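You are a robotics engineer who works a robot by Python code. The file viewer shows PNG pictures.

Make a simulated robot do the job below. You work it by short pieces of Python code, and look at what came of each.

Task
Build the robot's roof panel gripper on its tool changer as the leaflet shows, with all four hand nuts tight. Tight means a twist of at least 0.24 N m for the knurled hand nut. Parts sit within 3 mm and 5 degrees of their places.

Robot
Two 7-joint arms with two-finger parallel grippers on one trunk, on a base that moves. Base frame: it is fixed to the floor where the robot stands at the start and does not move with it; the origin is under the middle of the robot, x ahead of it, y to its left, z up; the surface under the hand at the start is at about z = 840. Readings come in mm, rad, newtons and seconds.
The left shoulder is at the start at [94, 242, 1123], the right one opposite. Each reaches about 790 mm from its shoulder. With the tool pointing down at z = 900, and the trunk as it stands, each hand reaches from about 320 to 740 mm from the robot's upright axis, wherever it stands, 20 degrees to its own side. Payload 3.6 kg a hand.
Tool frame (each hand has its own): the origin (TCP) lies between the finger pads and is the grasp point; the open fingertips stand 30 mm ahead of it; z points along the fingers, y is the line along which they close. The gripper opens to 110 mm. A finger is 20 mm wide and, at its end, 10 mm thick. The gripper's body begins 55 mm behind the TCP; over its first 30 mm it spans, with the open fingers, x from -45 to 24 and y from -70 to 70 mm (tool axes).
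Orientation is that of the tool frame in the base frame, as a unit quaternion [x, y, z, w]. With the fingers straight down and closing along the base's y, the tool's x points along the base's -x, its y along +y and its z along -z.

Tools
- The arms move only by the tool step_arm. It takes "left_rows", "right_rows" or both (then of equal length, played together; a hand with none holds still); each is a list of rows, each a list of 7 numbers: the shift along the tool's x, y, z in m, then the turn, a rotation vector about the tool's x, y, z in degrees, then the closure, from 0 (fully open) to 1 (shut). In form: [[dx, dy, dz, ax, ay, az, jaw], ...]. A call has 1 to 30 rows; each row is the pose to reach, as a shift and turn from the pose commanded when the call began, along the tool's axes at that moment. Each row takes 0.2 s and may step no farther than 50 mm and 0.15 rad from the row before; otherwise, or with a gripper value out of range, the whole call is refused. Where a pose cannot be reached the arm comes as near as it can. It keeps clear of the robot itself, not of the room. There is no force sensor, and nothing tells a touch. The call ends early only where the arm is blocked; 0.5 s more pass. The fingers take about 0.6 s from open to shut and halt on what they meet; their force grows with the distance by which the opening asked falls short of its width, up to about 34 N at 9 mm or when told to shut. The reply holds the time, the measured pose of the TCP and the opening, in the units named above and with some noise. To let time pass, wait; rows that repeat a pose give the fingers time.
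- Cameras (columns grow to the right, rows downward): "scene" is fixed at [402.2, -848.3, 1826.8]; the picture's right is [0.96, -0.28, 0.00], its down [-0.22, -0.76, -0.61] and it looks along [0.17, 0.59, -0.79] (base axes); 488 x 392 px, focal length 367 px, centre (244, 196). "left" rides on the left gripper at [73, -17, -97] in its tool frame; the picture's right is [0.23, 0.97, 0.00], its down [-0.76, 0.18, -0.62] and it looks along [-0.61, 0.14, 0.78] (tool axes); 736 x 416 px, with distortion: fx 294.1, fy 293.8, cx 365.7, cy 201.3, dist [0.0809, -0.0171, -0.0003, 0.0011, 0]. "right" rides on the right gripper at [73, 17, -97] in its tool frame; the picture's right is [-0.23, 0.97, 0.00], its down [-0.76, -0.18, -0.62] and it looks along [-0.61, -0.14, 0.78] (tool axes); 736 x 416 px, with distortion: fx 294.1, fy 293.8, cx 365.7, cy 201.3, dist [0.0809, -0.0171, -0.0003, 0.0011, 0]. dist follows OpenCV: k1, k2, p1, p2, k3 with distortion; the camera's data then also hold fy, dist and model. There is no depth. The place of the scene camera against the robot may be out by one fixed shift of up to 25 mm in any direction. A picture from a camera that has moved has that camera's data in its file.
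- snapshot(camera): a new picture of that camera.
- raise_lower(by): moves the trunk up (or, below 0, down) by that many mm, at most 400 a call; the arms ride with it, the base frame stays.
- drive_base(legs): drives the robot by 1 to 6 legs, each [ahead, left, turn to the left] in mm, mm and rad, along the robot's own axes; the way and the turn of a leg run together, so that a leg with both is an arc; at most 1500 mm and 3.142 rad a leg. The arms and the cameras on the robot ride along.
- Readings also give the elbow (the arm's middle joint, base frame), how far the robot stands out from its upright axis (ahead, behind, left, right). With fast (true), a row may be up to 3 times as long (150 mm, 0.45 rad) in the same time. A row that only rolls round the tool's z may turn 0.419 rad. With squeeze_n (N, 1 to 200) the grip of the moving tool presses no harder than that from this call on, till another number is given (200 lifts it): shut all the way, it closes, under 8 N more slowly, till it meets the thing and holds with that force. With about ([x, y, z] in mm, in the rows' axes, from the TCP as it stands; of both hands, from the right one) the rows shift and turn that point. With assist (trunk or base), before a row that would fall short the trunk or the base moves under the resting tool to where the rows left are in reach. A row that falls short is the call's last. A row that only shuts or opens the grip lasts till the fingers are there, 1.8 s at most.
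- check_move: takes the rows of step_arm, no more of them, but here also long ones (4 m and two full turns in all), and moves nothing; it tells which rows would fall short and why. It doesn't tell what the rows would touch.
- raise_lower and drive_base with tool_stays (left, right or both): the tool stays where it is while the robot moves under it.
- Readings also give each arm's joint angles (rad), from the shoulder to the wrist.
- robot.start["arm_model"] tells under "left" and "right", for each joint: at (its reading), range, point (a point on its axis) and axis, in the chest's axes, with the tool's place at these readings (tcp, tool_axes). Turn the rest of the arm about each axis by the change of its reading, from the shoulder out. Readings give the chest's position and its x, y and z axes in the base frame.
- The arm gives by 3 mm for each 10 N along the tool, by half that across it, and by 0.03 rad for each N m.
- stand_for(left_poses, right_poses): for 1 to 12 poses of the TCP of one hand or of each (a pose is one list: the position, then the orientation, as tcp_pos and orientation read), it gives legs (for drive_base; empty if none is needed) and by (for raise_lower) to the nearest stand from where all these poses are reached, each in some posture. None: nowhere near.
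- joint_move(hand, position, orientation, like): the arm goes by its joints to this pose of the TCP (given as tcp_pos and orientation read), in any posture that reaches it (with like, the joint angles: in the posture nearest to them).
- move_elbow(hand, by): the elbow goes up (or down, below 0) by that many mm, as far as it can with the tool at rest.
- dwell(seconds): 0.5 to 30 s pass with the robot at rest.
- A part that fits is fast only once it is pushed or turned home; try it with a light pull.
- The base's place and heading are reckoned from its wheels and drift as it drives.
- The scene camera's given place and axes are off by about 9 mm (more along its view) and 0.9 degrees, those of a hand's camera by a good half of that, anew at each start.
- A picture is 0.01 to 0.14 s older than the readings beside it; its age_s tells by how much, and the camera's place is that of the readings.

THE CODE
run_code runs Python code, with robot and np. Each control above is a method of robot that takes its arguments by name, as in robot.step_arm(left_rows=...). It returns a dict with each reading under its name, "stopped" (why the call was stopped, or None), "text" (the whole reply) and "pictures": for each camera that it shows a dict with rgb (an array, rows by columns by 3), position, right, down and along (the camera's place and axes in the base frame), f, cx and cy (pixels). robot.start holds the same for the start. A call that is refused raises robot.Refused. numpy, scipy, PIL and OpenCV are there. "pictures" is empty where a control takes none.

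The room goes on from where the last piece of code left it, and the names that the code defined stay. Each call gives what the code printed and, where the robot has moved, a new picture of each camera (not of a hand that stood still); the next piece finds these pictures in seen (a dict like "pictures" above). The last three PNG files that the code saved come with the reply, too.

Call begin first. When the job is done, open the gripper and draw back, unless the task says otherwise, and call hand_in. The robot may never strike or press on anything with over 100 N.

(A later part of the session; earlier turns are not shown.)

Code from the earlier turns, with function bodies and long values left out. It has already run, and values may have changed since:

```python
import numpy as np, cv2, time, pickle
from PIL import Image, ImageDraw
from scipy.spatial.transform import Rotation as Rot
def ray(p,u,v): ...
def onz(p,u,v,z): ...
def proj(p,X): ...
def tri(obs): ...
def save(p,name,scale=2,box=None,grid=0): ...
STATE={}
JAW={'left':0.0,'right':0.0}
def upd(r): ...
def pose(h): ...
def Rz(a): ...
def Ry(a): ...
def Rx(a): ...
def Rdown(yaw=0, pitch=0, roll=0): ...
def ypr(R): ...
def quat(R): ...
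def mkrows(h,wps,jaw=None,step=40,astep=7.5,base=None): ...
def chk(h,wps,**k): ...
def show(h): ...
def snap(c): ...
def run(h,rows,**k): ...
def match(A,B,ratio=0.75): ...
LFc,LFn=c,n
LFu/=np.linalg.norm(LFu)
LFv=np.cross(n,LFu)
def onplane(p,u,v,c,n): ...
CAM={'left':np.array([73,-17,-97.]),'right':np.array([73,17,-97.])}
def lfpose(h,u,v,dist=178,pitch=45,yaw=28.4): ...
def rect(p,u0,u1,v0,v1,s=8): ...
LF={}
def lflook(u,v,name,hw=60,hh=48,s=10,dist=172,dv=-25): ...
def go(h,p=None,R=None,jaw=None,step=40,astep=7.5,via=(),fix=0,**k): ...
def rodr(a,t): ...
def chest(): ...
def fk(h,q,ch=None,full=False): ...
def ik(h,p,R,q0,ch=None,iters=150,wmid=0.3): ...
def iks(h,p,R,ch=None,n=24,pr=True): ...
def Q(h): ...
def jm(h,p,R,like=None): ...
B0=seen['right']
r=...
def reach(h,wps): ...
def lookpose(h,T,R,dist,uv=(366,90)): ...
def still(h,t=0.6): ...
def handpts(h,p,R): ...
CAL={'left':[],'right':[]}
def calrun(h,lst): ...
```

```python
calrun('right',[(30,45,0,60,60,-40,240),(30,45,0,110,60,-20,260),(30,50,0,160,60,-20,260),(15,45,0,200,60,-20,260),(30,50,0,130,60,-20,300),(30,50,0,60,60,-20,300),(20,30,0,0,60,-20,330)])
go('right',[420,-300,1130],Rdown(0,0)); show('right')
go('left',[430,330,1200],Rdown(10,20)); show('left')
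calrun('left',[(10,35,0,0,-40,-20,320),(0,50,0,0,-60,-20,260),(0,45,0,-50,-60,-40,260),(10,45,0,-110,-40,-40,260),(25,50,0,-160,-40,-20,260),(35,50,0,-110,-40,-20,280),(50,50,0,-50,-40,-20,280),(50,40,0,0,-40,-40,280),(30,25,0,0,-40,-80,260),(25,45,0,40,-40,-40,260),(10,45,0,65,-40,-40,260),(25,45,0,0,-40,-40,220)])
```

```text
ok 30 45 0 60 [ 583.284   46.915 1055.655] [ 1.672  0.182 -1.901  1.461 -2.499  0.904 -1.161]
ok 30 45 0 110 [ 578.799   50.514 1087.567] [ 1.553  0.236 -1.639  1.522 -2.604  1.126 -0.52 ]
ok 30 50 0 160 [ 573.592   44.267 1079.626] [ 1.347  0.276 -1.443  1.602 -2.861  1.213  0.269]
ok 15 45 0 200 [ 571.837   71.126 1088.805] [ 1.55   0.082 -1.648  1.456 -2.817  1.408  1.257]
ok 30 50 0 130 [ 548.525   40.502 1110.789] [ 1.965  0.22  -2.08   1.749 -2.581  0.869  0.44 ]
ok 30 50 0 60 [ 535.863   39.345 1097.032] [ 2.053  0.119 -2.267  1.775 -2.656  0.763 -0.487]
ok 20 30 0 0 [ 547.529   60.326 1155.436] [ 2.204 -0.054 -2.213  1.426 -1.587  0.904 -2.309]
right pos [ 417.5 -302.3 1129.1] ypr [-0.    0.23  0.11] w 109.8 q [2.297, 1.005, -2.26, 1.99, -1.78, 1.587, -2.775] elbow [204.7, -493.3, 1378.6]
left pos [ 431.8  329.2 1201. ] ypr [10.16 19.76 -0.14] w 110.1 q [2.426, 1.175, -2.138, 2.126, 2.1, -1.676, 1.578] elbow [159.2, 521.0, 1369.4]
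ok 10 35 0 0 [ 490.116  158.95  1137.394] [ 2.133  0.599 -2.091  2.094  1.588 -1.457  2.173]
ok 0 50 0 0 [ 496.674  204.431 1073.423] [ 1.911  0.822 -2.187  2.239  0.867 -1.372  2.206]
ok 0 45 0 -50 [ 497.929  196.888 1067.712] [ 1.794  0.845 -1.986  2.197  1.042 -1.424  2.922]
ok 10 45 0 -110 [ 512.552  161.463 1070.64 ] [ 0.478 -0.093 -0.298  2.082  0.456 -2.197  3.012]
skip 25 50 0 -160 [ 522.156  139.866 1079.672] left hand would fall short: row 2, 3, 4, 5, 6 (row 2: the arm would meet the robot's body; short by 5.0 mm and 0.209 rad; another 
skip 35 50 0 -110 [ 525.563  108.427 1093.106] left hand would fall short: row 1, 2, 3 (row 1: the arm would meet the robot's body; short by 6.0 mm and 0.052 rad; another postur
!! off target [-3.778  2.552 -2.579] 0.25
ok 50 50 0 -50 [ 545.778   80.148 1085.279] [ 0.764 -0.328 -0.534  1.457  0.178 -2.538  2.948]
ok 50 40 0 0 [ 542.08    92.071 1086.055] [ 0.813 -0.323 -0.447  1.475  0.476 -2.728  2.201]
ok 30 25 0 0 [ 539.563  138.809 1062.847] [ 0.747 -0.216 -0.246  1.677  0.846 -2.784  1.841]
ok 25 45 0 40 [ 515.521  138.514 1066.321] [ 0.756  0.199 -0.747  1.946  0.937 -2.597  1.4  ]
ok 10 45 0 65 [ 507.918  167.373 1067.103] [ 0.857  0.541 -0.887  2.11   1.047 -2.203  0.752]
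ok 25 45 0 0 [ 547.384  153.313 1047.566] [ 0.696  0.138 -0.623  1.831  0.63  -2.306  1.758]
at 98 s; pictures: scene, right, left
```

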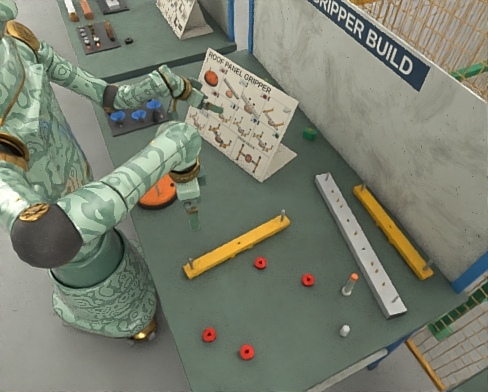

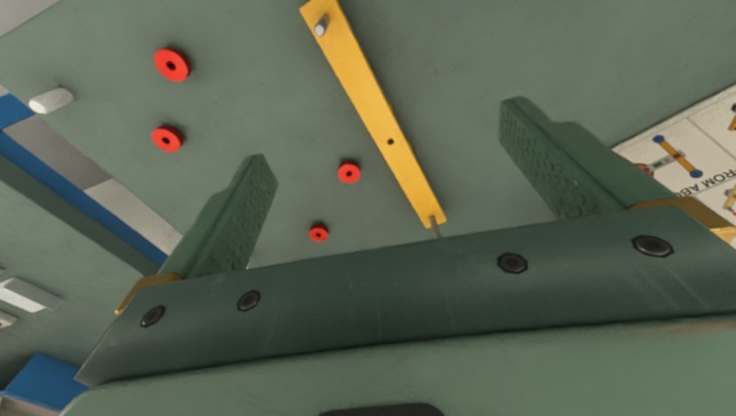

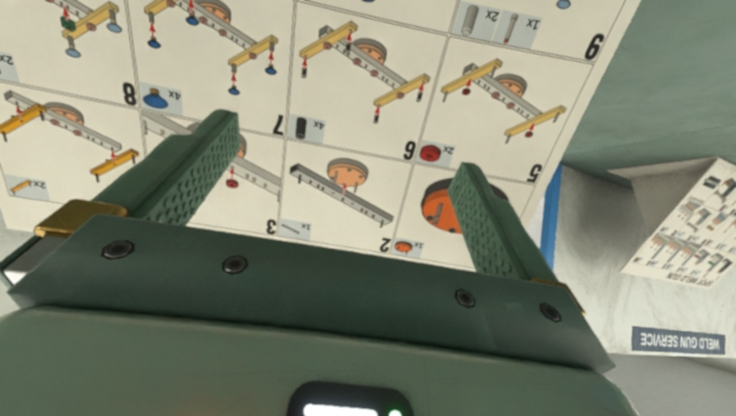

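```python
pickle.dump(dict(CAL=CAL,LF=LF),open('/workdir/cal.pkl','wb'))
POLY={'left':[(0,285),(35,225),(70,198),(95,195),(168,132),(192,130),(215,107),(240,108),(243,150),(192,225),(476,268),(445,190),(462,158),(478,160),(495,195),(512,198),(560,278),(590,290),(615,365),(640,416),(0,416)],
'right':[(736,235),(700,195),(680,192),(578,120),(555,120),(527,95),(497,97),(496,142),(556,220),(250,268),(281,185),(263,150),(245,153),(225,188),(208,195),(160,270),(130,280),(75,378),(50,416),(736,416)]}
MASK={}
for h in POLY:
    m=np.ones((416,736),np.uint8); cv2.fillPoly(m,[np.array(POLY[h])],0); m=cv2.erode(m,np.ones((7,7))); m[:2]=0;m[:,:2]=0;m[:,-2:]=0; MASK[h]=m
def camR(P): return Rot.from_matrix(np.array([P['right'],P['down'],P['along']]).T).as_matrix()
# nominal mount
NOM={}
for h in CAL:
    ts=[P['tcp'][1].T@(P['position']-P['tcp'][0]) for P in CAL[h]]; Rs=Rot.from_matrix([P['tcp'][1].T@camR(P) for P in CAL[h]])
    NOM[h]=(np.mean(ts,0),Rs.mean().as_matrix()); print(h,NOM[h][0],np.std(ts,0),NOM[h][1].T.round(4).tolist())
def patch(P,h,c,U,V,half,s):
    g=np.arange(-half,half+1e-6,1/s); A,B=np.meshgrid(g,g)
    X=c+A[...,None]*U+B[...,None]*V
    uv=proj(P,X.reshape(-1,3)).reshape(*A.shape,2).astype(np.float32)
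    im=cv2.remap(P['rgb'],uv[...,0],uv[...,1],cv2.INTER_CUBIC).astype(np.float32)
    m=cv2.remap(MASK[h],uv[...,0],uv[...,1],cv2.INTER_NEAREST)
    return im,m
def subpix(r):
    y,x=np.unravel_index(r.argmax(),r.shape)
    if not(0<y<r.shape[0]-1 and 0<x<r.shape[1]-1): return None
    dx=(r[y,x-1]-r[y,x+1])/(2*(r[y,x-1]-2*r[y,x]+r[y,x+1])); dy=(r[y-1,x]-r[y+1,x])/(2*(r[y-1,x]-2*r[y,x]+r[y+1,x]))
    return x+dx,y+dy,r[y,x]
REF=[]
for u in np.arange(-172,215,19.):
    for v in np.arange(-150,118,19.):
        c=LFc+u*LFu+v*LFv; best=None
        for k,P in LF.items():
            d=np.linalg.norm(P['position']-c)
            if best is None or d<best[0]:
                im,m=patch(P,'left',c,LFu,LFv,11,2)
                if m.all(): best=(d,im)
        if best is None: continue
        g=cv2.GaussianBlur(best[1],(0,0),1.2); gg=g.mean(2); gx=cv2.Sobel(gg,cv2.CV_32F,1,0);gy=cv2.Sobel(gg,cv2.CV_32F,0,1)
        ev=np.linalg.eigvalsh([[np.mean(gx*gx),np.mean(gx*gy)],[np.mean(gx*gy),np.mean(gy*gy)]])
        if ev[0]>150: REF.append((c,g))
print(len(REF))
def observe(views,pts,srch):
    obs=[]
    for i,P in enumerate(views):
        for j,(c0,g) in enumerate(REF):
            c=pts[j]; uv=proj(P,c)[0]
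            if not(0<=uv[0]<735 and 0<=uv[1]<415 and MASK[P['h']][int(uv[1]),int(uv[0])]): continue
            im,m=patch(P,P['h'],c,LFu,LFv,11+srch,2)
            r=cv2.matchTemplate(im,g,cv2.TM_CCOEFF_NORMED); s=subpix(r)
            if s is None or s[2]<0.85: continue
            x,y=int(round(s[0])),int(round(s[1]))
            if not m[y:y+45,x:x+45].all(): continue
            X=c+(s[0]/2-srch)*LFu+(s[1]/2-srch)*LFv
            obs.append((i,j,*proj(P,X)[0]))
    return np.array(obs)
views=CAL['right']+CAL['left']
obs=observe(views,[c for c,g in REF],14); print(len(obs),np.bincount(obs[:,0].astype(int)))
```

```text
left [ 72.328 -16.571 -96.49 ] [1.01  0.656 0.537] [[0.227, 0.9739, -0.0002], [-0.7622, 0.1776, -0.6225], [-0.6062, 0.1414, 0.7826]]
right [ 72.791  17.171 -96.006] [1.163 0.987 0.895] [[-0.2273, 0.9738, 0.0005], [-0.7618, -0.1775, -0.623], [-0.6066, -0.142, 0.7822]]
235
2316 [136 121  34  46  11  52  84 104  55  15  80 124 128 107  11  87 143 129  91  90 112 119 105 109 139  84]
at 98 s; pictures: none, as the robot has not moved
```

```python
from scipy.sparse import lil_matrix
def corr(P,x,w=None):
    # x: [t(3) mm, rotvec(3) mrad] in the camera frame ; w: same in the world about the camera
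    Rc=camR(P); pos=np.array(P['position'])+Rc@x[:3]; Rn=Rc@Rot.from_rotvec(np.array(x[3:6])/1000).as_matrix()
    if w is not None: pos=pos+w[:3]; Rn=Rot.from_rotvec(w[3:]/1000).as_matrix()@Rn
    N=dict(P); N.update(position=pos,right=Rn[:,0],down=Rn[:,1],along=Rn[:,2]); return N
def BA(views,obs,x0=None,sig=(0.3,0.7),intr=False):
    nv=len(views);npt=len(REF); I=obs[:,0].astype(int);Jj=obs[:,1].astype(int)
    base=np.array([c for c,g in REF])
    def pts(x):
        q=x[23+6*nv:].reshape(-1,2); pl=x[12:15]
        uu=(base-LFc)@LFu; vv=(base-LFc)@LFv
        return base+q[:,:1]*LFu+q[:,1:]*LFv+(pl[0]+pl[1]*uu/1000+pl[2]*vv/1000)[:,None]*LFn
    def cams(x,w=True):
        out=[]
        for i,P in enumerate(views):
            k=0 if P['h']=='right' else 1
            N=corr(P,x[6*k:6*k+6],x[23+6*i:29+6*i] if w else None)
            a=x[15+4*k:19+4*k]; N['f']=P['f']+a[0];N['fy']=P['fy']+a[1];N['cx']=P['cx']+a[2];N['cy']=P['cy']+a[3]
            out.append(N)
        return out
    def f(x):
        X=pts(x); r=np.zeros((len(obs),2))
        for i,N in enumerate(cams(x)):
            m=I==i; r[m]=proj(N,X[Jj[m]])-obs[m,2:]
        return np.r_[r.ravel()/0.25,(x[23:23+6*nv].reshape(-1,6)/np.array([sig[0]]*3+[sig[1]]*3)).ravel(),x[23+6*nv:]/30,x[15:23]/(3 if intr else 0.001)]
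    n=23+6*nv+2*npt; x0=np.zeros(n) if x0 is None else x0
    Sp=lil_matrix((2*len(obs)+6*nv+2*npt+8,n),dtype=int)
    for k in range(len(obs)):
        for a in(2*k,2*k+1):
            Sp[a,:23]=1; Sp[a,23+6*I[k]:29+6*I[k]]=1; Sp[a,23+6*nv+2*Jj[k]:25+6*nv+2*Jj[k]]=1
    for k in range(6*nv+2*npt): Sp[2*len(obs)+k,23+k]=1
    for k in range(8): Sp[2*len(obs)+6*nv+2*npt+k,15+k]=1
    from scipy.optimize._numdiff import approx_derivative, group_columns
    Sp=Sp.tocsr(); gr=group_columns(Sp); x=x0.copy()
    for it in range(12):
        r=f(x); Jm=approx_derivative(f,x,method='2-point',abs_step=1e-4,sparsity=(Sp,gr)).toarray()
        w=np.ones(len(r)); w[:2*len(obs)]=1/np.sqrt(1+(r[:2*len(obs)]/(3 if it>3 else 15))**2)
        H=(Jm*w[:,None]).T@(Jm*w[:,None]); dx=np.linalg.solve(H,-(Jm*w[:,None]).T@(r*w)); x+=dx
    r=f(x)[:2*len(obs)]*0.25; sd=np.sqrt(np.diag(np.linalg.inv(H)))
    print('rms px',np.sqrt(np.median(r**2))*1.48,'right',x[:6],'left',x[6:12],'plane',x[12:15],'intr',x[15:23]); print('sd',sd[:12])
    return x,pts(x),cams(x)
t=time.time()
x,X,cs=BA(views,obs)
obs2=observe(cs,X,4); print(len(obs2))
x,X,cs=BA(views,obs2,x); print(x[23:23+6*len(views)].reshape(-1,6).round(2)); 
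xi,_,_=BA(views,obs2,x,intr=True)
print(time.time()-t)
```

```text
rms px 0.08725666569398395 right [-6.257  5.029  1.599 -8.083  5.813  1.332] left [ 7.76   2.879 -6.552 -1.245 -3.927 -3.379] plane [0.402 1.506 8.545] intr [ 0. -0. -0. -0.  0. -0. -0. -0.]
sd [0.115 0.239 0.407 0.338 0.519 0.661 0.158 0.267 0.4   0.372 0.569 0.651]
2762
rms px 0.059169465234481744 right [-6.283  5.084  1.532 -8.105  5.845  1.305] left [ 7.806  2.999 -6.54  -0.975 -4.116 -3.461] plane [0.472 1.546 8.531] intr [ 0. -0. -0. -0.  0. -0. -0. -0.]
sd [0.11  0.233 0.401 0.309 0.482 0.628 0.156 0.263 0.396 0.367 0.546 0.622]
[[-0.37  0.5  -0.3   0.09  0.59 -0.05]
 [-0.22  0.35  0.06  1.5   0.35  0.61]
 [-0.   -0.2  -0.04  0.69  0.13  0.43]
 [-0.57  0.57  0.58 -0.06 -0.11  1.12]
 [ 0.54  0.06  0.58 -0.66 -0.79  0.15]
 [ 0.35 -0.11 -0.37 -0.65  0.23  0.25]
 [ 0.48  0.09 -0.68 -0.54  0.39  0.83]
 [ 0.28 -0.11 -0.04 -0.85 -0.8   0.26]
 [ 0.19 -0.44  0.5   0.62  0.29 -1.47]
 [ 0.11  0.5   0.02 -1.32 -0.35  0.81]
 [-1.09 -0.22  0.18  0.2   1.13 -0.66]
 [-0.02 -0.29 -0.47  0.01 -0.23 -1.87]
 [ 1.02 -0.22  0.13  1.05 -1.59  0.32]
 [ 0.15 -0.59 -0.81 -0.06 -0.32  0.55]
 [-0.59 -0.54 -0.25  0.25  0.18 -0.96]
 [-0.25 -0.45  0.48  0.23 -0.33 -0.38]
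 [ 0.2  -0.08 -0.29 -0.68  0.7   0.2 ]
 [-0.06 -0.31  0.38 -0.28  0.09 -0.04]
 [-0.2   0.3   0.47  1.17  0.17 -0.19]
 [-0.31  0.22  0.63  0.25 -0.01  0.49]
 [ 0.46  0.22 -0.28  0.49  0.85  0.3 ]
 [-0.19  0.08 -0.78  0.11  1.03 -0.6 ]
 [-0.27 -0.22  0.84 -1.17 -0.52 -0.05]
 [ 0.97  0.54 -0.1  -0.15 -0.19  1.04]
 [ 0.12  0.13 -0.37 -0.36 -0.86 -0.62]
 [-0.66  0.08 -0.09 -0.79  0.28 -0.06]]
rms px 0.04924298153288081 right [-6.54   5.106  1.923 -6.747  5.515  1.555] left [ 7.62   2.849 -5.816  1.138 -4.692 -3.082] plane [0.256 1.091 8.741] intr [-0.388 -0.494 -0.336 -0.392 -0.496 -0.55  -0.364 -0.767]
sd [0.123 0.265 0.449 0.541 0.491 0.634 0.169 0.297 0.454 0.602 0.549 0.63 ]
34.965046644210815
at 98 s; pictures: none, as the robot has not moved
```

```python
for h in CAL:
    for i,P in enumerate(CAL[h]):
        t_=P['tcp'][1].T@(P['position']-P['tcp'][0]); rv=Rot.from_matrix(P['tcp'][1].T@camR(P)@NOM[h][1].T).as_rotvec()*1000
        print(h,t_,rv,P['tcp'][1]@(t_-CAM[h]))
```

```text
left [ 72.298 -15.455 -97.326] [-0.874  0.949  0.108] [0.117 1.587 0.673]
left [ 72.476 -16.327 -96.669] [-2.925  1.191 -1.849] [0.592 0.672 0.19 ]
left [ 71.793 -16.721 -96.208] [0.774 0.471 0.082] [ 0.954  1.107 -0.165]
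left [ 71.763 -16.821 -95.784] [-0.361  1.841  0.618] [ 0.237  1.163 -1.277]
left [ 72.422 -17.657 -97.322] [-0.531 -1.739  0.242] [0.187 0.253 0.877]
left [ 70.948 -17.416 -96.497] [ 1.007 -1.078 -1.45 ] [1.535 1.182 0.939]
left [ 72.083 -16.52  -95.613] [-0.667 -0.5    1.711] [ 0.991  1.124 -0.867]
left [ 74.644 -16.461 -96.41 ] [ 4.123 -3.207  1.96 ] [-0.839  1.229 -1.062]
left [ 73.482 -16.754 -96.761] [-1.767  1.241 -2.674] [ 0.089  0.563 -0.159]
left [ 71.373 -15.582 -96.314] [1.22  0.831 1.253] [0.878 1.975 0.677]
right [ 72.39   16.522 -95.738] [-2.079  0.14   0.599] [ 1.279  0.311 -0.678]
right [ 71.46  15.27 -97.04] [-0.055  1.698 -1.007] [ 2.008 -0.295  1.117]
right [ 71.993  17.712 -95.505] [ 2.173  0.288 -1.315] [ 1.022  1.647 -0.015]
right [ 73.611  17.86  -96.517] [-1.247 -0.282 -1.098] [-0.243  1.134 -0.032]
right [ 73.211  16.809 -95.225] [-1.543 -0.15   2.446] [ 0.426  0.236 -1.731]
right [ 73.642  17.612 -96.552] [ 0.993 -1.17   1.262] [-0.433  0.551 -0.705]
right [ 72.545  17.02  -97.827] [ 1.783  0.412 -1.001] [-0.357  0.072  0.871]
right [ 71.657  17.115 -96.511] [-1.602  0.86   0.781] [0.495 1.275 0.431]
right [ 72.273  17.527 -94.983] [ 0.566 -1.311 -1.669] [ 1.336  1.394 -1.07 ]
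right [ 73.074  16.835 -95.824] [-1.919 -0.209  1.284] [ 0.619  0.33  -0.961]
right [ 72.884  16.562 -95.114] [0.048 0.509 0.08 ] [ 0.856  0.546 -1.653]
right [ 74.514  16.16  -95.507] [ 0.348  1.559 -1.039] [ 0.962  2.072 -0.093]
right [ 73.232  15.761 -97.385] [-0.839 -1.589  0.376] [-0.104  1.098  0.722]
right [ 75.211  18.689 -96.507] [ 1.753 -0.447  1.808] [1.531 1.58  1.773]
right [ 72.781  18.957 -95.133] [ 0.223 -1.029 -1.668] [1.841 1.986 0.171]
right [ 70.185  18.323 -94.723] [1.399 0.722 0.161] [ 2.91   2.465 -0.559]
at 98 s; pictures: none, as the robot has not moved
```

```python
def fromtcp(P):
    p,R=P['tcp']; Rn=R@NOM[P['h']][1]; N=dict(P); N.update(position=p+R@CAM[P['h']],right=Rn[:,0],down=Rn[:,1],along=Rn[:,2]); return N
def half(P):
    N=dict(P); N['cx']=P['cx']-.5; N['cy']=P['cy']-.5; return N
for nm,vs in [('cam',[half(P) for P in views]),('tcp',[half(fromtcp(P)) for P in views])]:
    xx,XX,cc=BA(vs,obs2,x,sig=(0.6,0.8)); w=xx[23:23+6*len(views)].reshape(-1,6); print(nm,w.std(0))
    if nm=='cam': xc=xx; wc=w
    else: xt=xx; wt=w
print(np.hstack([wc,wt]).round(1))
```

```text
rms px 0.049152861742242954 right [-6.619  5.018  1.683 -6.65   5.165  1.837] left [ 7.44   2.881 -6.213  0.357 -4.876 -2.792] plane [0.419 1.25  8.675] intr [-0. -0.  0.  0.  0. -0.  0. -0.]
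sd [0.191 0.429 0.75  0.332 0.573 0.765 0.271 0.477 0.745 0.399 0.642 0.751]
cam [0.494 0.396 0.513 0.696 0.508 0.674]
rms px 0.049925333763409976 right [-6.876  4.591  2.681 -6.346  5.059  2.029] left [ 7.308  2.629 -5.531  0.195 -4.984 -2.53 ] plane [1.117 1.169 8.866] intr [-0. -0.  0.  0.  0. -0.  0. -0.]
sd [0.19  0.428 0.749 0.332 0.572 0.765 0.27  0.476 0.744 0.399 0.642 0.751]
tcp [0.658 0.504 0.541 0.888 0.657 1.002]
[[-0.4  0.5 -0.4  0.2  0.2 -0.3 -0.2  0.2 -0.9  1.5  1.2 -0.1]
 [-0.2  0.4 -0.   1.6  0.3  0.4  0.7 -0.9  1.   0.6 -0.1  0.9]
 [ 0.  -0.2 -0.1  0.7  0.   0.4  0.2  0.3  0.1 -1.1 -0.9  0.2]
 [-0.7  0.7  0.7 -0.5 -0.2  0.7 -1.5  1.   1.1 -0.2 -0.8  1.6]
 [ 0.6  0.1  0.8 -0.9 -0.1  0.1  0.6 -0.4 -0.3  0.9  0.4 -1.3]
 [ 0.3 -0.2 -0.4 -0.5  0.1  0.3 -0.7 -0.5 -0.5 -0.5  0.1 -0.4]
 [ 0.4  0.1 -0.7 -0.4  0.3  0.9 -0.9 -0.7  0.1 -1.9 -0.2  0.5]
 [ 0.4 -0.2 -0.1 -0.8 -0.6  0.5 -0.3  0.1  0.1  0.1  0.6  0.8]
 [ 0.1 -0.5  0.6  0.8  0.6 -1.2  0.5  0.1  0.  -0.2 -0.3 -0.3]
 [ 0.1  0.6  0.2 -1.4 -0.   0.6 -0.   0.1 -0.2  0.2 -0.1  0. ]
 [-1.1 -0.3  0.2  0.4  1.  -0.5 -0.9 -0.8 -1.   0.5  1.2 -0.5]
 [ 0.1 -0.3 -0.6 -0.1 -0.3 -1.9  0.4  0.5 -0.4  0.1 -1.  -0.7]
 [ 1.1 -0.3 -0.   1.1 -1.5  0.4  0.1 -0.6  0.8  1.2  0.1  0.1]
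 [ 0.2 -0.7 -1.  -0.  -0.7  0.7  0.6 -0.4  0.8  1.1  0.2  0.2]
 [-0.6 -0.7 -0.3  0.5  0.2 -0.7  0.5  0.1  0.3 -0.6 -0.8  0. ]
 [-0.2 -0.6  0.4  0.3 -0.5 -0.2  1.8  0.9 -0.1 -0.2 -0.8 -0.7]
 [ 0.2 -0.2 -0.4 -0.5  0.3  0.4 -0.3  0.3 -0.1  0.3  0.8  0.7]
 [-0.  -0.3  0.3 -0.1 -0.2  0.  -0.  -0.5  0.1  0.4  0.3  2.6]
 [-0.1  0.2  0.6  0.8  0.7  0.2  0.3  0.   0.3  0.6  0.4 -0.1]
 [-0.3  0.3  0.7 -0.2 -0.  -0.2 -0.4  0.1 -0.7 -0.7 -0.1 -1.1]
 [ 0.4  0.2 -0.4  0.6  0.5 -0.1 -0.1 -0.7  0.3  1.7  0.8  0.6]
 [-0.2  0.1 -0.8  0.1  0.8 -0.8  0.8  0.2  0.  -0.4 -0.9 -0.3]
 [-0.2 -0.2  0.9 -1.1 -0.4  0.3  0.3 -0.2  0.1  0.1  0.1 -0.9]
 [ 0.9  0.6 -0.  -0.2 -0.2  0.8 -0.3  0.3 -0.8 -2.   0.6 -2.4]
 [ 0.1  0.3 -0.1 -0.2 -0.3 -1.1 -0.2  0.1 -0.2 -0.6 -1.   1.6]
 [-0.7  0.1 -0.1 -0.7  0.   0.1 -0.5  0.8  0.3 -0.5  0.2 -1.2]]
at 98 s; pictures: none, as the robot has not moved
```

```python
# nominal mount: look-at construction
for h in NOM:
    s=-1 if h=='left' else 1
    Rm=(NOM['right'][1]+np.diag([1,-1,1])@NOM['left'][1]@np.diag([-1,1,1]))/2
Rm=Rot.from_matrix(Rm).as_matrix(); NOMR={'right':Rm,'left':np.diag([1,-1,1])@Rm@np.diag([-1,1,1])}
NOMT={'right':np.array([72.8,17,-96.6]),'left':np.array([72.8,-17,-96.6])}
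def campose(P):
    h=P['h']; R=camR(P)@NOMR[h].T; return P['position']-R@NOMT[h],R
BIAS=np.mean([campose(P)[0]-P['tcp'][0] for P in views],0); print(BIAS)
def fused(P):
    p1,R1=campose(P); p2,R2=P['tcp']
    return 0.6*p1+0.4*(p2+BIAS), R1@Rot.from_rotvec(0.3*Rot.from_matrix(R1.T@R2).as_rotvec()).as_matrix()
def atpose(P,p,R,x=None):
    h=P['h']; Rn=R@NOMR[h]; N=dict(P); N.update(position=p+R@NOMT[h],right=Rn[:,0],down=Rn[:,1],along=Rn[:,2],cx=365.2,cy=200.8,tool=(p,R))
    return N if x is None else corr(N,x)
xx,XX,cc=BA([atpose(P,*fused(P)) for P in views],obs2,xc,sig=(0.4,0.6)); print(xx[23:23+6*len(views)].reshape(-1,6).std(0))
XC={'right':xx[:6].copy(),'left':xx[6:12].copy()}
def cal(P): return atpose(P,*fused(P),XC[P['h']])
def toolcam(P): return atpose(P,np.zeros(3),np.eye(3),XC[P['h']])
def overlay(P,name,polys,scale=4,box=None,dots=(),col=(255,0,255)):
    box=box or (0,0,736,416)
    im=Image.fromarray(P['rgb']).crop(box); im=im.resize((int(im.size[0]*scale),int(im.size[1]*scale)),Image.BICUBIC); d=ImageDraw.Draw(im)
    for pl in polys:
        uv=(proj(P,pl)+.5-box[:2])*scale; d.line([tuple(a) for a in uv],fill=col,width=1)
    for X in dots:
        a=(proj(P,X)[0]+.5-box[:2])*scale; d.line([a[0]-4,a[1],a[0]+4,a[1]],fill=col); d.line([a[0],a[1]-4,a[0],a[1]+4],fill=col)
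    if name: im.save(name)
    return np.array(im)
for h in('right','left'):
    P=toolcam(CAL[h][0]); print(h,P['position'])
    overlay(P,h+'.png',[[[-10,s*55,-30],[-10,s*55,30],[10,s*55,30],[10,s*55,-30]] for s in(1,-1)]+[[[10,s*55,30],[10,s*65,30],[10,s*65,10]] for s in(1,-1)],4,(170,70,590,290))
```

```text
[0.418 0.894 0.128]
rms px 0.04996579081727575 right [-6.745  4.893  1.835 -6.683  5.008  2.024] left [ 7.448  2.817 -6.176  0.296 -5.074 -2.633] plane [0.441 1.212 8.761] intr [-0. -0.  0.  0.  0. -0.  0. -0.]
sd [0.135 0.295 0.512 0.29  0.478 0.635 0.191 0.329 0.507 0.34  0.535 0.624]
[0.413 0.301 0.363 0.527 0.4   0.513]
right [ 69.491   9.303 -98.214]
left [  76.09   -10.122 -103.189]
at 98 s; pictures: right.png, left.png
```

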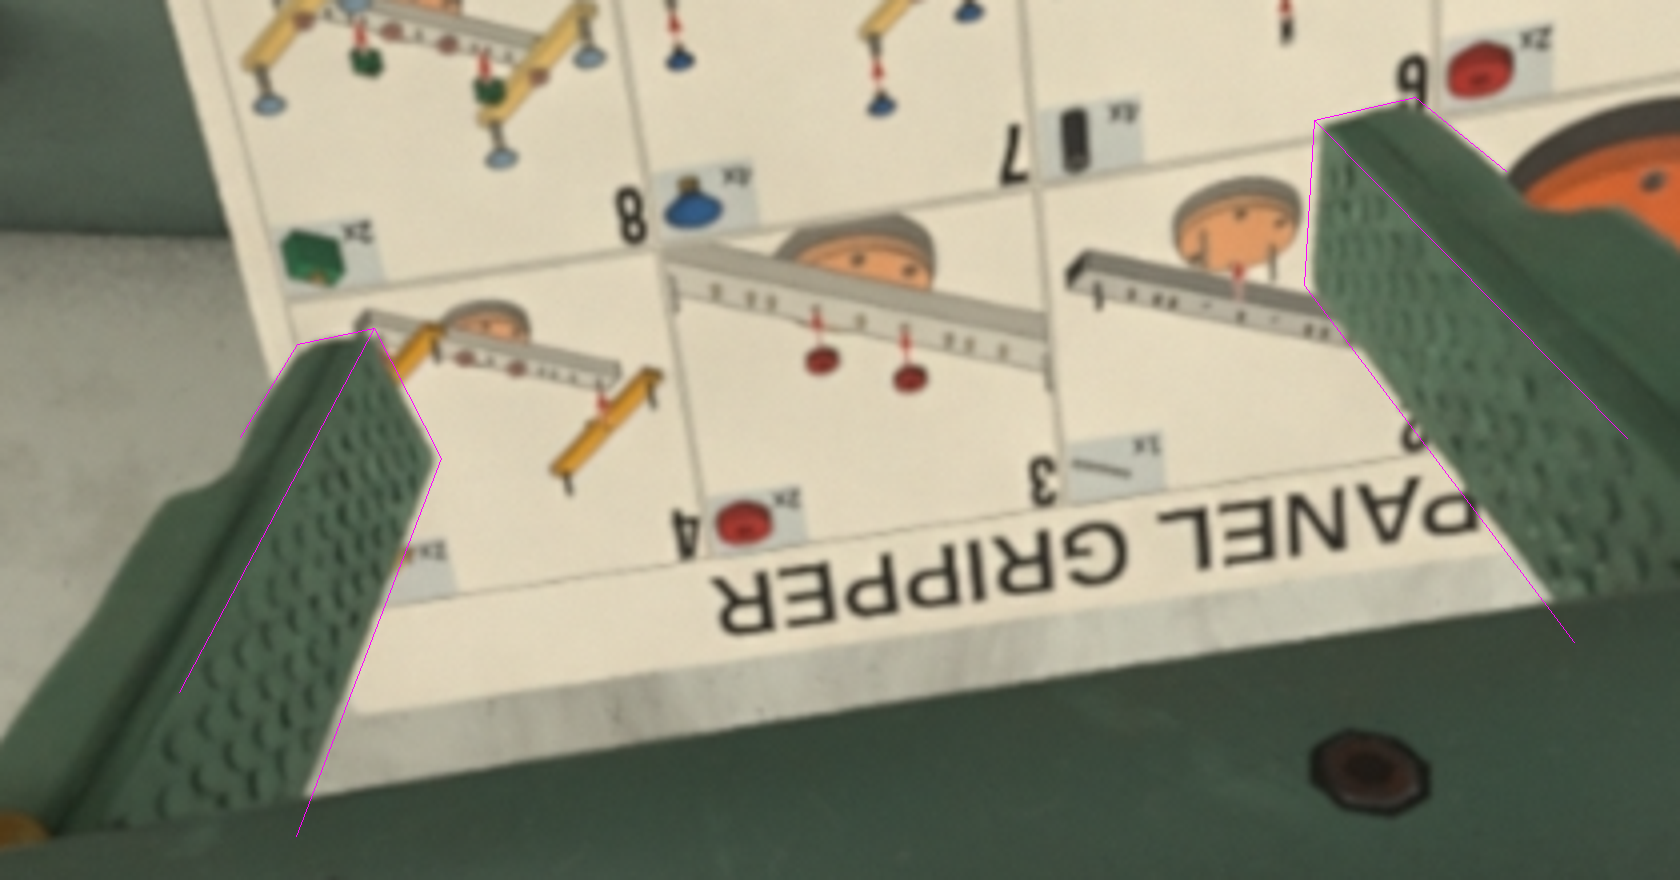

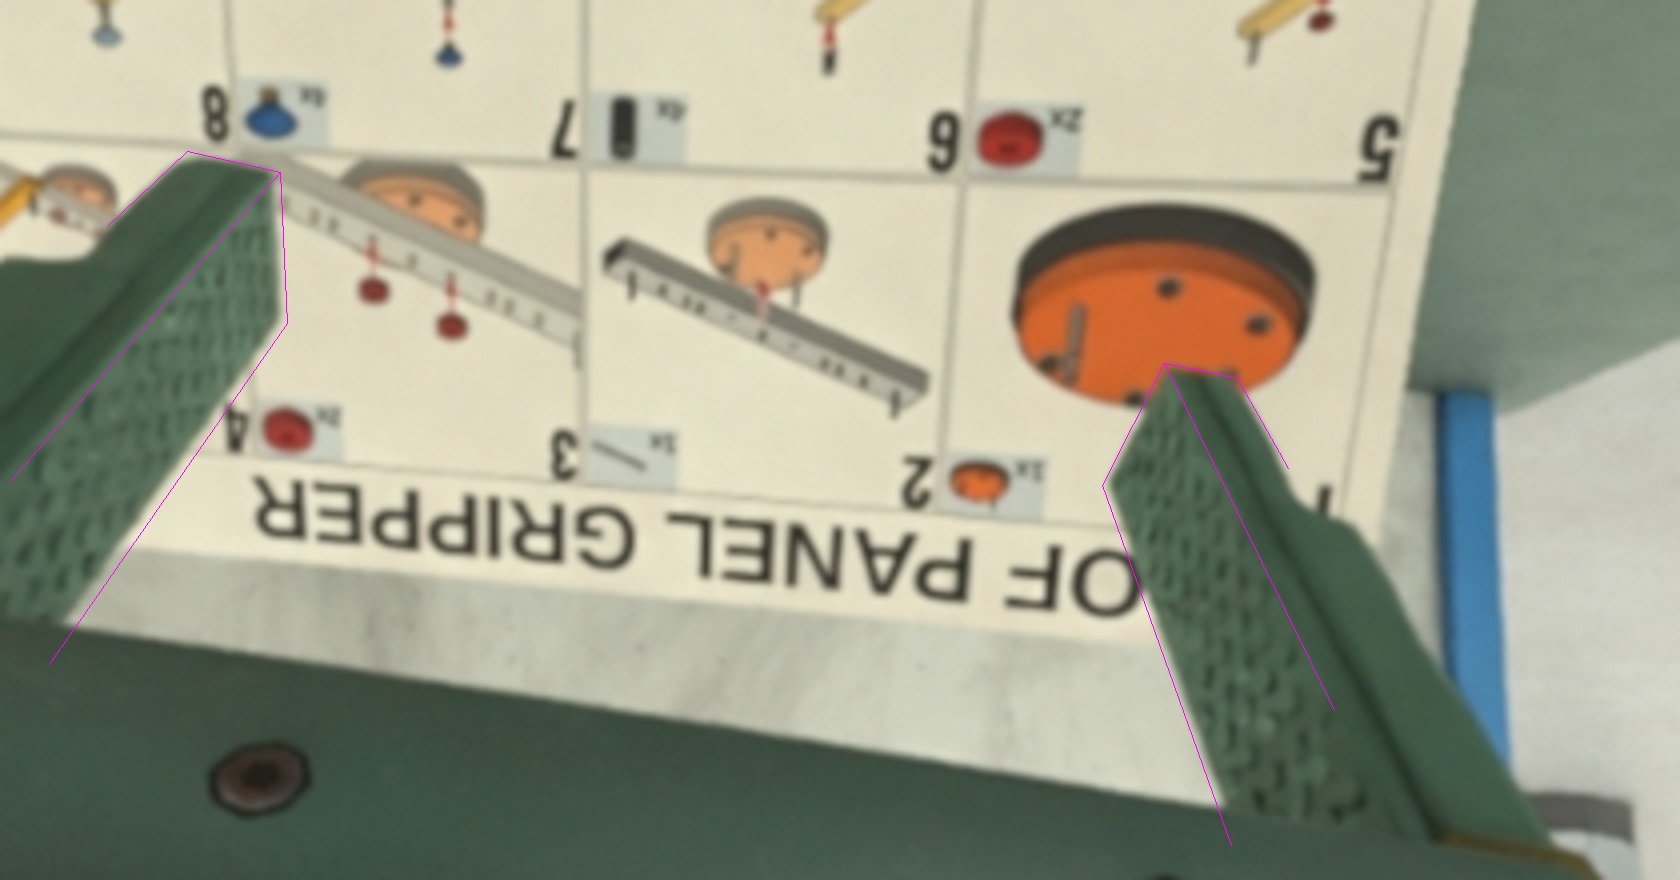

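```python
def look(h,t=0.6): return cal(still(h,t))
go('left',[440,200,1120],Rdown(15,35)); 
r=upd(robot.move_elbow(hand='left',by=200)); show('left')
go('left',[330,380,1080],Rdown(10,0)); show('left')
T1=look('left'); save(T1,'a.png',2,grid=50)
go('right',[330,-20,1020],Rdown(10,0)); show('right')
C1=look('right'); save(C1,'b.png',2,grid=50)
```

```text
!! off target [-4.1  3.8  0.2] 0.4
left pos [ 436.7  203.  1121.5] ypr [15.31 35.07 -0.38] w 110.1 q [2.405, 0.613, -2.391, 2.339, 1.517, -1.316, 2.388] elbow [256.2, 404.2, 1437.2]
left pos [ 330.6  377.8 1080.8] ypr [ 9.52 -0.12 -0.1 ] w 110.1 q [2.292, 1.492, -2.227, 2.25, 2.182, -1.845, 1.492] elbow [96.6, 550.0, 1285.7]
!! off target [5.2 4.2 4.2] 0.21
right pos [ 335.2  -15.8 1024.2] ypr [ 9.87 -0.1   0.12] w 109.8 q [1.878, 0.215, -1.97, 2.025, -1.904, 1.372, -1.948] elbow [356.0, -281.3, 1328.3]
at 107 s; pictures: scene, right, left, a.png, b.png
```

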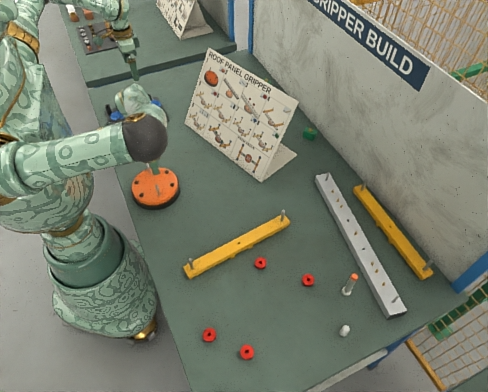

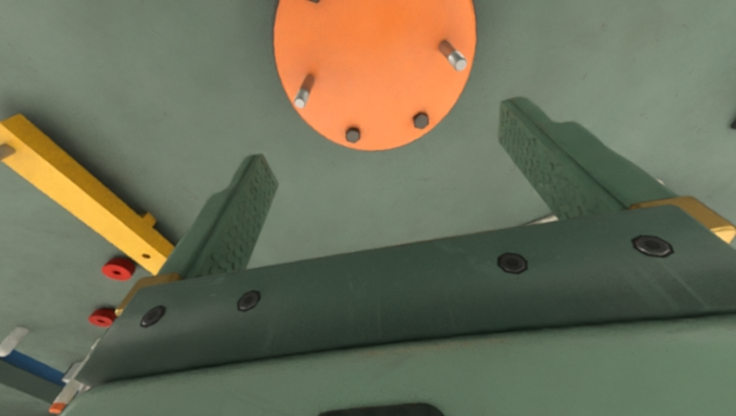

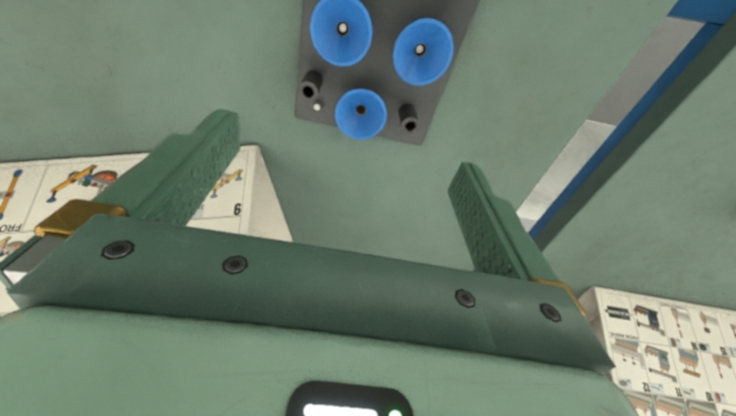

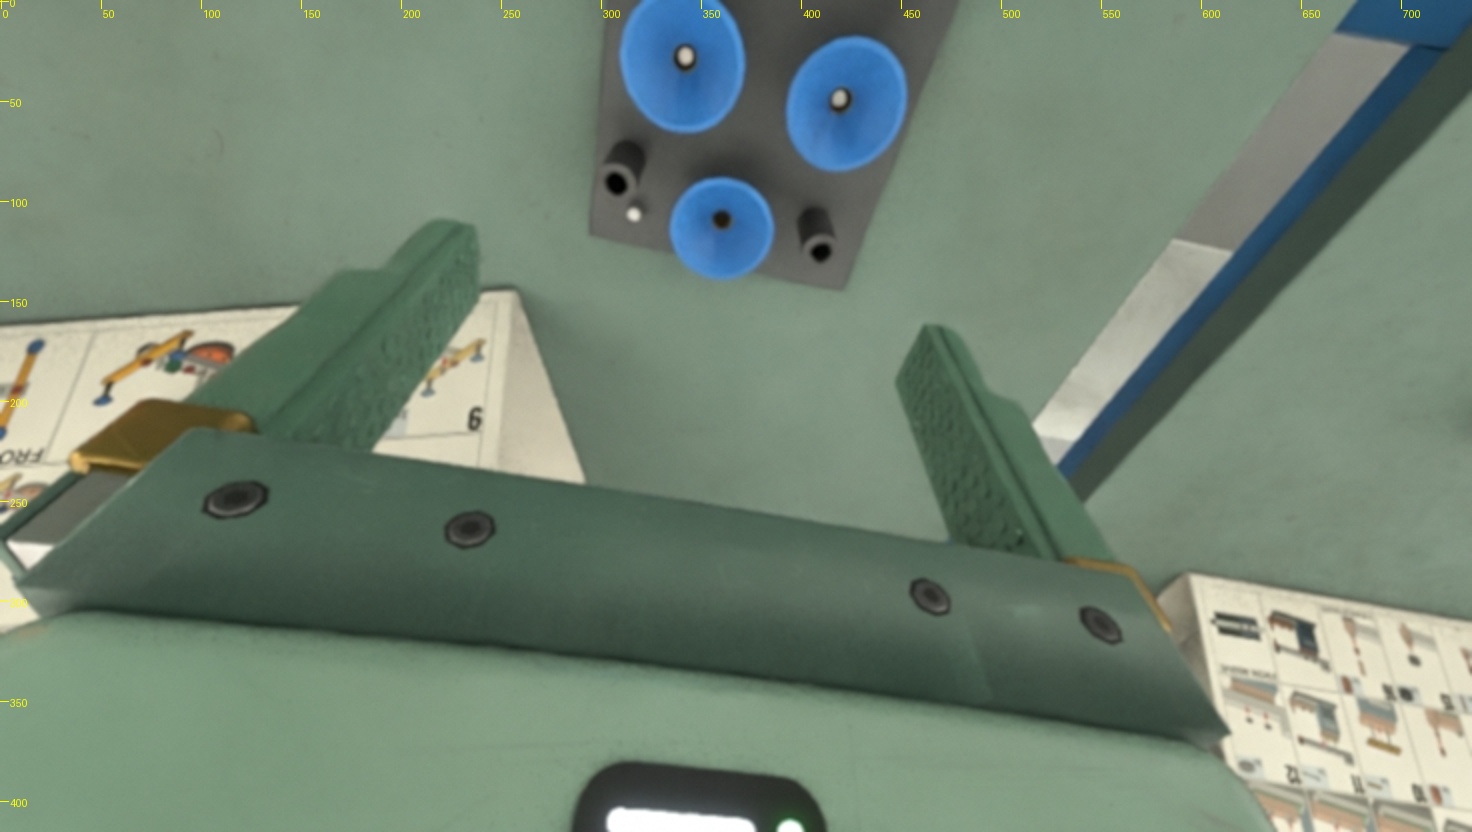

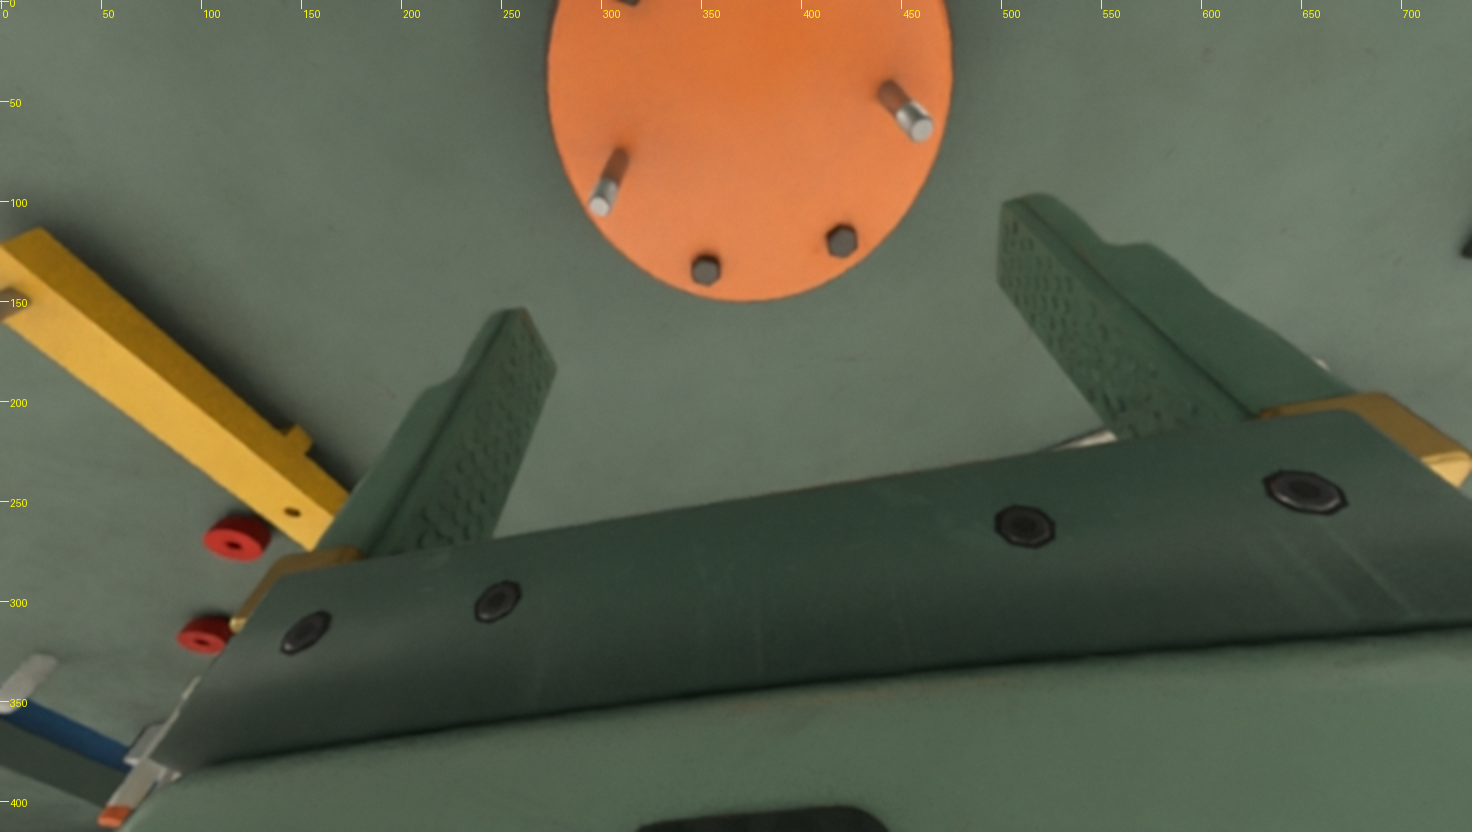

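```python
src5=r'''
CMD={}
def sync(h,t=0.6):
    P=still(h,t); CMD[h]=fused(P); return cal(P)
def rowsfor(h,wps,step=40,astep=7.5):
    pc,Rc=CMD[h]; ab=[]
    for p,R in wps:
        p=pc if p is None else np.array(p,float); R=Rc if R is None else R
        rv=Rot.from_matrix(Rc.T@R).as_rotvec()
        n=int(max(1,np.ceil(np.linalg.norm(p-pc)/step-1e-6),np.ceil(np.degrees(np.linalg.norm(rv))/astep-1e-6)))
        for i in range(1,n+1): ab.append((pc+(p-pc)*i/n,Rc@Rot.from_rotvec(rv*i/n).as_matrix()))
        pc,Rc=p,R
    return ab
def rel(h,ab,jaw=None):
    pb,Rb=CMD[h]
    return [[float(x) for x in list(Rb.T@(a-pb)/1000)+list(Rot.from_matrix(Rb.T@b).as_rotvec(degrees=True))+[JAW[h] if jaw is None else jaw]] for a,b in ab]
class Short(Exception): pass
def mv(h,p=None,R=None,jaw=None,step=40,astep=7.5,via=(),check=True,hold=0,**k):
    wps=list(via)+[(p,R)]
    if check:
        ab=rowsfor(h,wps,step=60,astep=12)
        if len(ab)>30: ab=rowsfor(h,wps,step=150,astep=30)
        t=robot.check_move(**{h+'_rows':rel(h,ab)})['text']
        if not t.startswith('every row'): raise Short(t)
    if jaw is not None: JAW[h]=jaw
    ab=rowsfor(h,wps,step,astep); ab+=[ab[-1]]*hold
    while ab:
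        part,ab=ab[:30],ab[30:]
        r=run(h,rel(h,part),**k); CMD[h]=part[-1]
        if r['stopped'] or 'short' in r['text']:
            print([l for l in r['text'].split('\n') if 'short' in l or 'stop' in l or 'back' in l]); sync(h); raise Short(str(r['stopped']))
    return r
def dmv(h,d,**k): return mv(h,CMD[h][0]+np.array(d,float),**k)
def err(h,P=None):
    p,R=P['tool'] if P is not None else (pose(h)[0]+BIAS,pose(h)[1])
    return p-CMD[h][0], np.degrees(Rot.from_matrix(R@CMD[h][1].T).as_rotvec())
def W(w): return float(np.clip(1-w/110,0,1))
def grip(h,w,**k):
    JAW[h]=W(w); r=run(h,[[0,0,0,0,0,0,JAW[h]]],**k); return STATE[h+'_gripper_width']
def ortho(P,c,half,s=6,z=None,ang=0,ticks=10):
    hx,hy=(half,half) if np.isscalar(half) else half
    # picture: up = +x (turned by ang), left = +y
    ex=Rz(ang)[:,0];ey=Rz(ang)[:,1]
    a=(np.arange(int(2*hx*s))+.5)/s-hx; b=(np.arange(int(2*hy*s))+.5)/s-hy
    B,A=np.meshgrid(-b,-a); X=np.array(c,float)+A[...,None]*ex+B[...,None]*ey
    uv=proj(P,X.reshape(-1,3)).reshape(*A.shape,2).astype(np.float32)
    im=Image.fromarray(cv2.remap(P['rgb'],uv[...,0],uv[...,1],cv2.INTER_CUBIC)); d=ImageDraw.Draw(im)
    if ticks:
        for t in np.arange(-(hy//ticks)*ticks,hy,ticks):
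            x=(hy-t)*s; d.line([x,0,x,6],fill=(255,255,0)); d.text((x+2,6),'%d'%t,fill=(255,255,0))
        for t in np.arange(-(hx//ticks)*ticks,hx,ticks):
            y=(hx-t)*s; d.line([0,y,6,y],fill=(255,255,0)); d.text((8,y-5),'%d'%t,fill=(255,255,0))
        x,y=hy*s,hx*s; d.line([x-5,y,x+5,y],fill=(255,0,255)); d.line([x,y-5,x,y+5],fill=(255,0,255))
    return np.array(im)
def crop(P,X,r=30,s=6,polys=(),dots=()):
    u,v=np.round(proj(P,X)[0]).astype(int); rx,ry=(r,r) if np.isscalar(r) else r
    box=(u-rx,v-ry,u+rx,v+ry); im=Image.fromarray(overlay(P,None,polys,s,box,dots)); d=ImageDraw.Draw(im)
    for x in range(-(-box[0]//10)*10,box[2],10):
        a=(x-box[0]+.5)*s; d.line([a,0,a,5],fill=(255,255,0)); d.text((a+2,4),str(x),fill=(255,255,0))
    for y in range(-(-box[1]//10)*10,box[3],10):
        a=(y-box[1]+.5)*s; d.line([0,a,5,a],fill=(255,255,0)); d.text((7,a-5),str(y),fill=(255,255,0))
    return np.array(im)
def tile(ims,name,cols=3):
    H=max(i.shape[0] for i in ims);Wd=max(i.shape[1] for i in ims); rows=-(-len(ims)//cols); out=np.zeros((H*rows,Wd*min(cols,len(ims)),3),np.uint8)
    for k,i in enumerate(ims): out[k//cols*H:k//cols*H+i.shape[0],k%cols*Wd:k%cols*Wd+i.shape[1]]=i
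    Image.fromarray(out).save(name)
'''
open('/workdir/h5.py','w').write(src5); exec(src5)
sync('left');sync('right')
CV=[C1]
for p,R in [([310,-10,990],Rdown(10,0)),([300,-10,970],Rdown(10,25)),([330,-50,975],Rdown(55,15)),([330,30,975],Rdown(-40,15)),([300,-10,1000],Rdown(10,0))]:
    r=mv('right',p,R); e0=err('right'); P=look('right'); CV.append(P); print(e0,err('right',P))
tile([overlay(P,None,[],1.5,(200,0,540,260)) for P in CV],'a.png')
```

```text
(array([-0.382, -2.006, -2.572]), array([-0.248,  0.208, -0.13 ])) (array([ 0.23 , -2.468, -2.31 ]), array([-0.25 ,  0.254, -0.157]))
Traceback (most recent call last):
  File "code24", line 73, in <module>
    r=mv('right',p,R); e0=err('right'); P=look('right'); CV.append(P); print(e0,err('right',P))
Short: right hand would fall short: row 3 (row 3: the arm would meet the robot's body; short by 5.0 mm and 0.087 rad; the last pose is in reach with the trunk moved by 50.0 mm; with assist the robot looks for a place from which the rows are in reach)
at 109 s; pictures: scene, right
```

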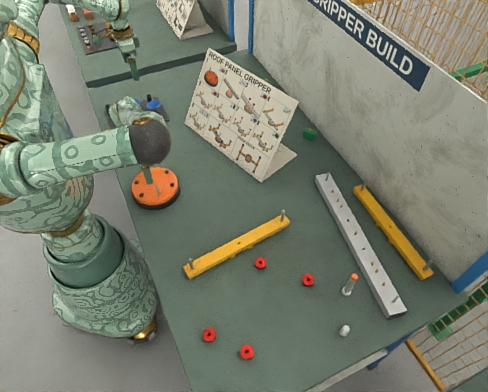

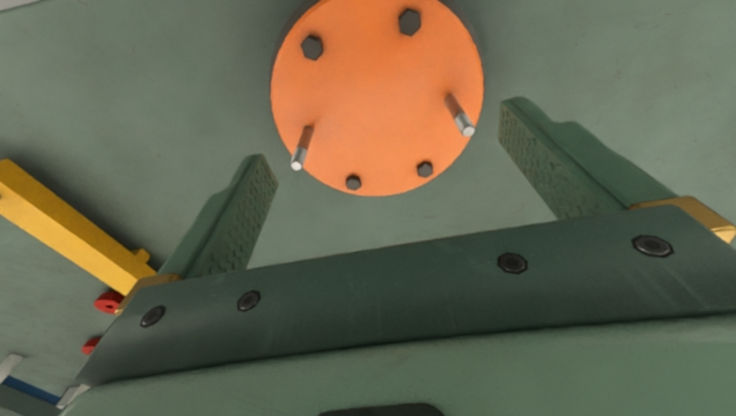

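```python
for p,R in [([320,-40,975],Rdown(50,5)),([330,-40,975],Rdown(80,5)),([330,10,975],Rdown(-20,5)),([340,20,975],Rdown(-65,5)),([310,-10,990],Rdown(10,0))]:
    try: r=mv('right',p,R)
    except Short as e: print(e); continue
    e0=err('right'); P=look('right'); CV.append(P); print(e0,err('right',P),STATE['chest position'])
tile([overlay(P,None,[],1.5,(200,0,540,260)) for P in CV],'a.png',4)
```

```text
(array([-0.882, -2.306, -2.172]), array([-0.438, -0.013,  0.194])) (array([ 0.174, -1.524, -1.988]), array([-0.414, -0.054,  0.042])) [30.8, -0.2, 1272.2]
(array([-0.882, -0.706, -2.872]), array([-0.387, -0.272,  0.243])) (array([ 0.847, -2.537, -3.025]), array([-0.464, -0.159,  0.044])) [30.8, -0.2, 1272.2]
(array([ 0.618, -1.506, -1.372]), array([-0.384,  0.063, -0.073])) (array([-0.075, -0.587, -2.131]), array([-0.358,  0.045,  0.103])) [30.8, -0.2, 1272.2]
(array([-0.382, -0.806, -2.272]), array([-0.194,  0.221, -0.324])) (array([-0.304, -1.501, -1.837]), array([-0.287,  0.102,  0.034])) [30.1, -0.3, 1269.1]
(array([-0.482, -1.906, -1.772]), array([-0.238,  0.094,  0.327])) (array([-0.396, -0.562, -1.531]), array([-0.391,  0.126,  0.224])) [30.1, -0.2, 1269.1]
at 123 s; pictures: scene
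```

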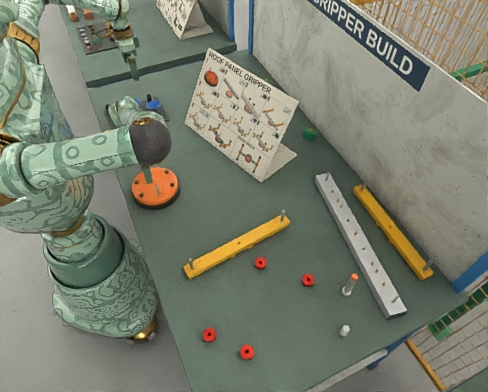

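```python
X,e=tri([(C1,299,102),(CV[1],295,165)]);print(X,e)
X2,e=tri([(C1,460,64),(CV[1],468,131)]);print(X2,e)
tile([np.hstack([crop(P,X,18,6),crop(P,X2,18,6)]) for P in CV],'a.png',3)
```

```text
[333.246 -62.125 932.606] [0.4322179516493938, 0.432217951649414]
[317.227  38.658 931.901] [0.23153337073963176, 0.23153337073963176]
at 123 s; pictures: a.png
```

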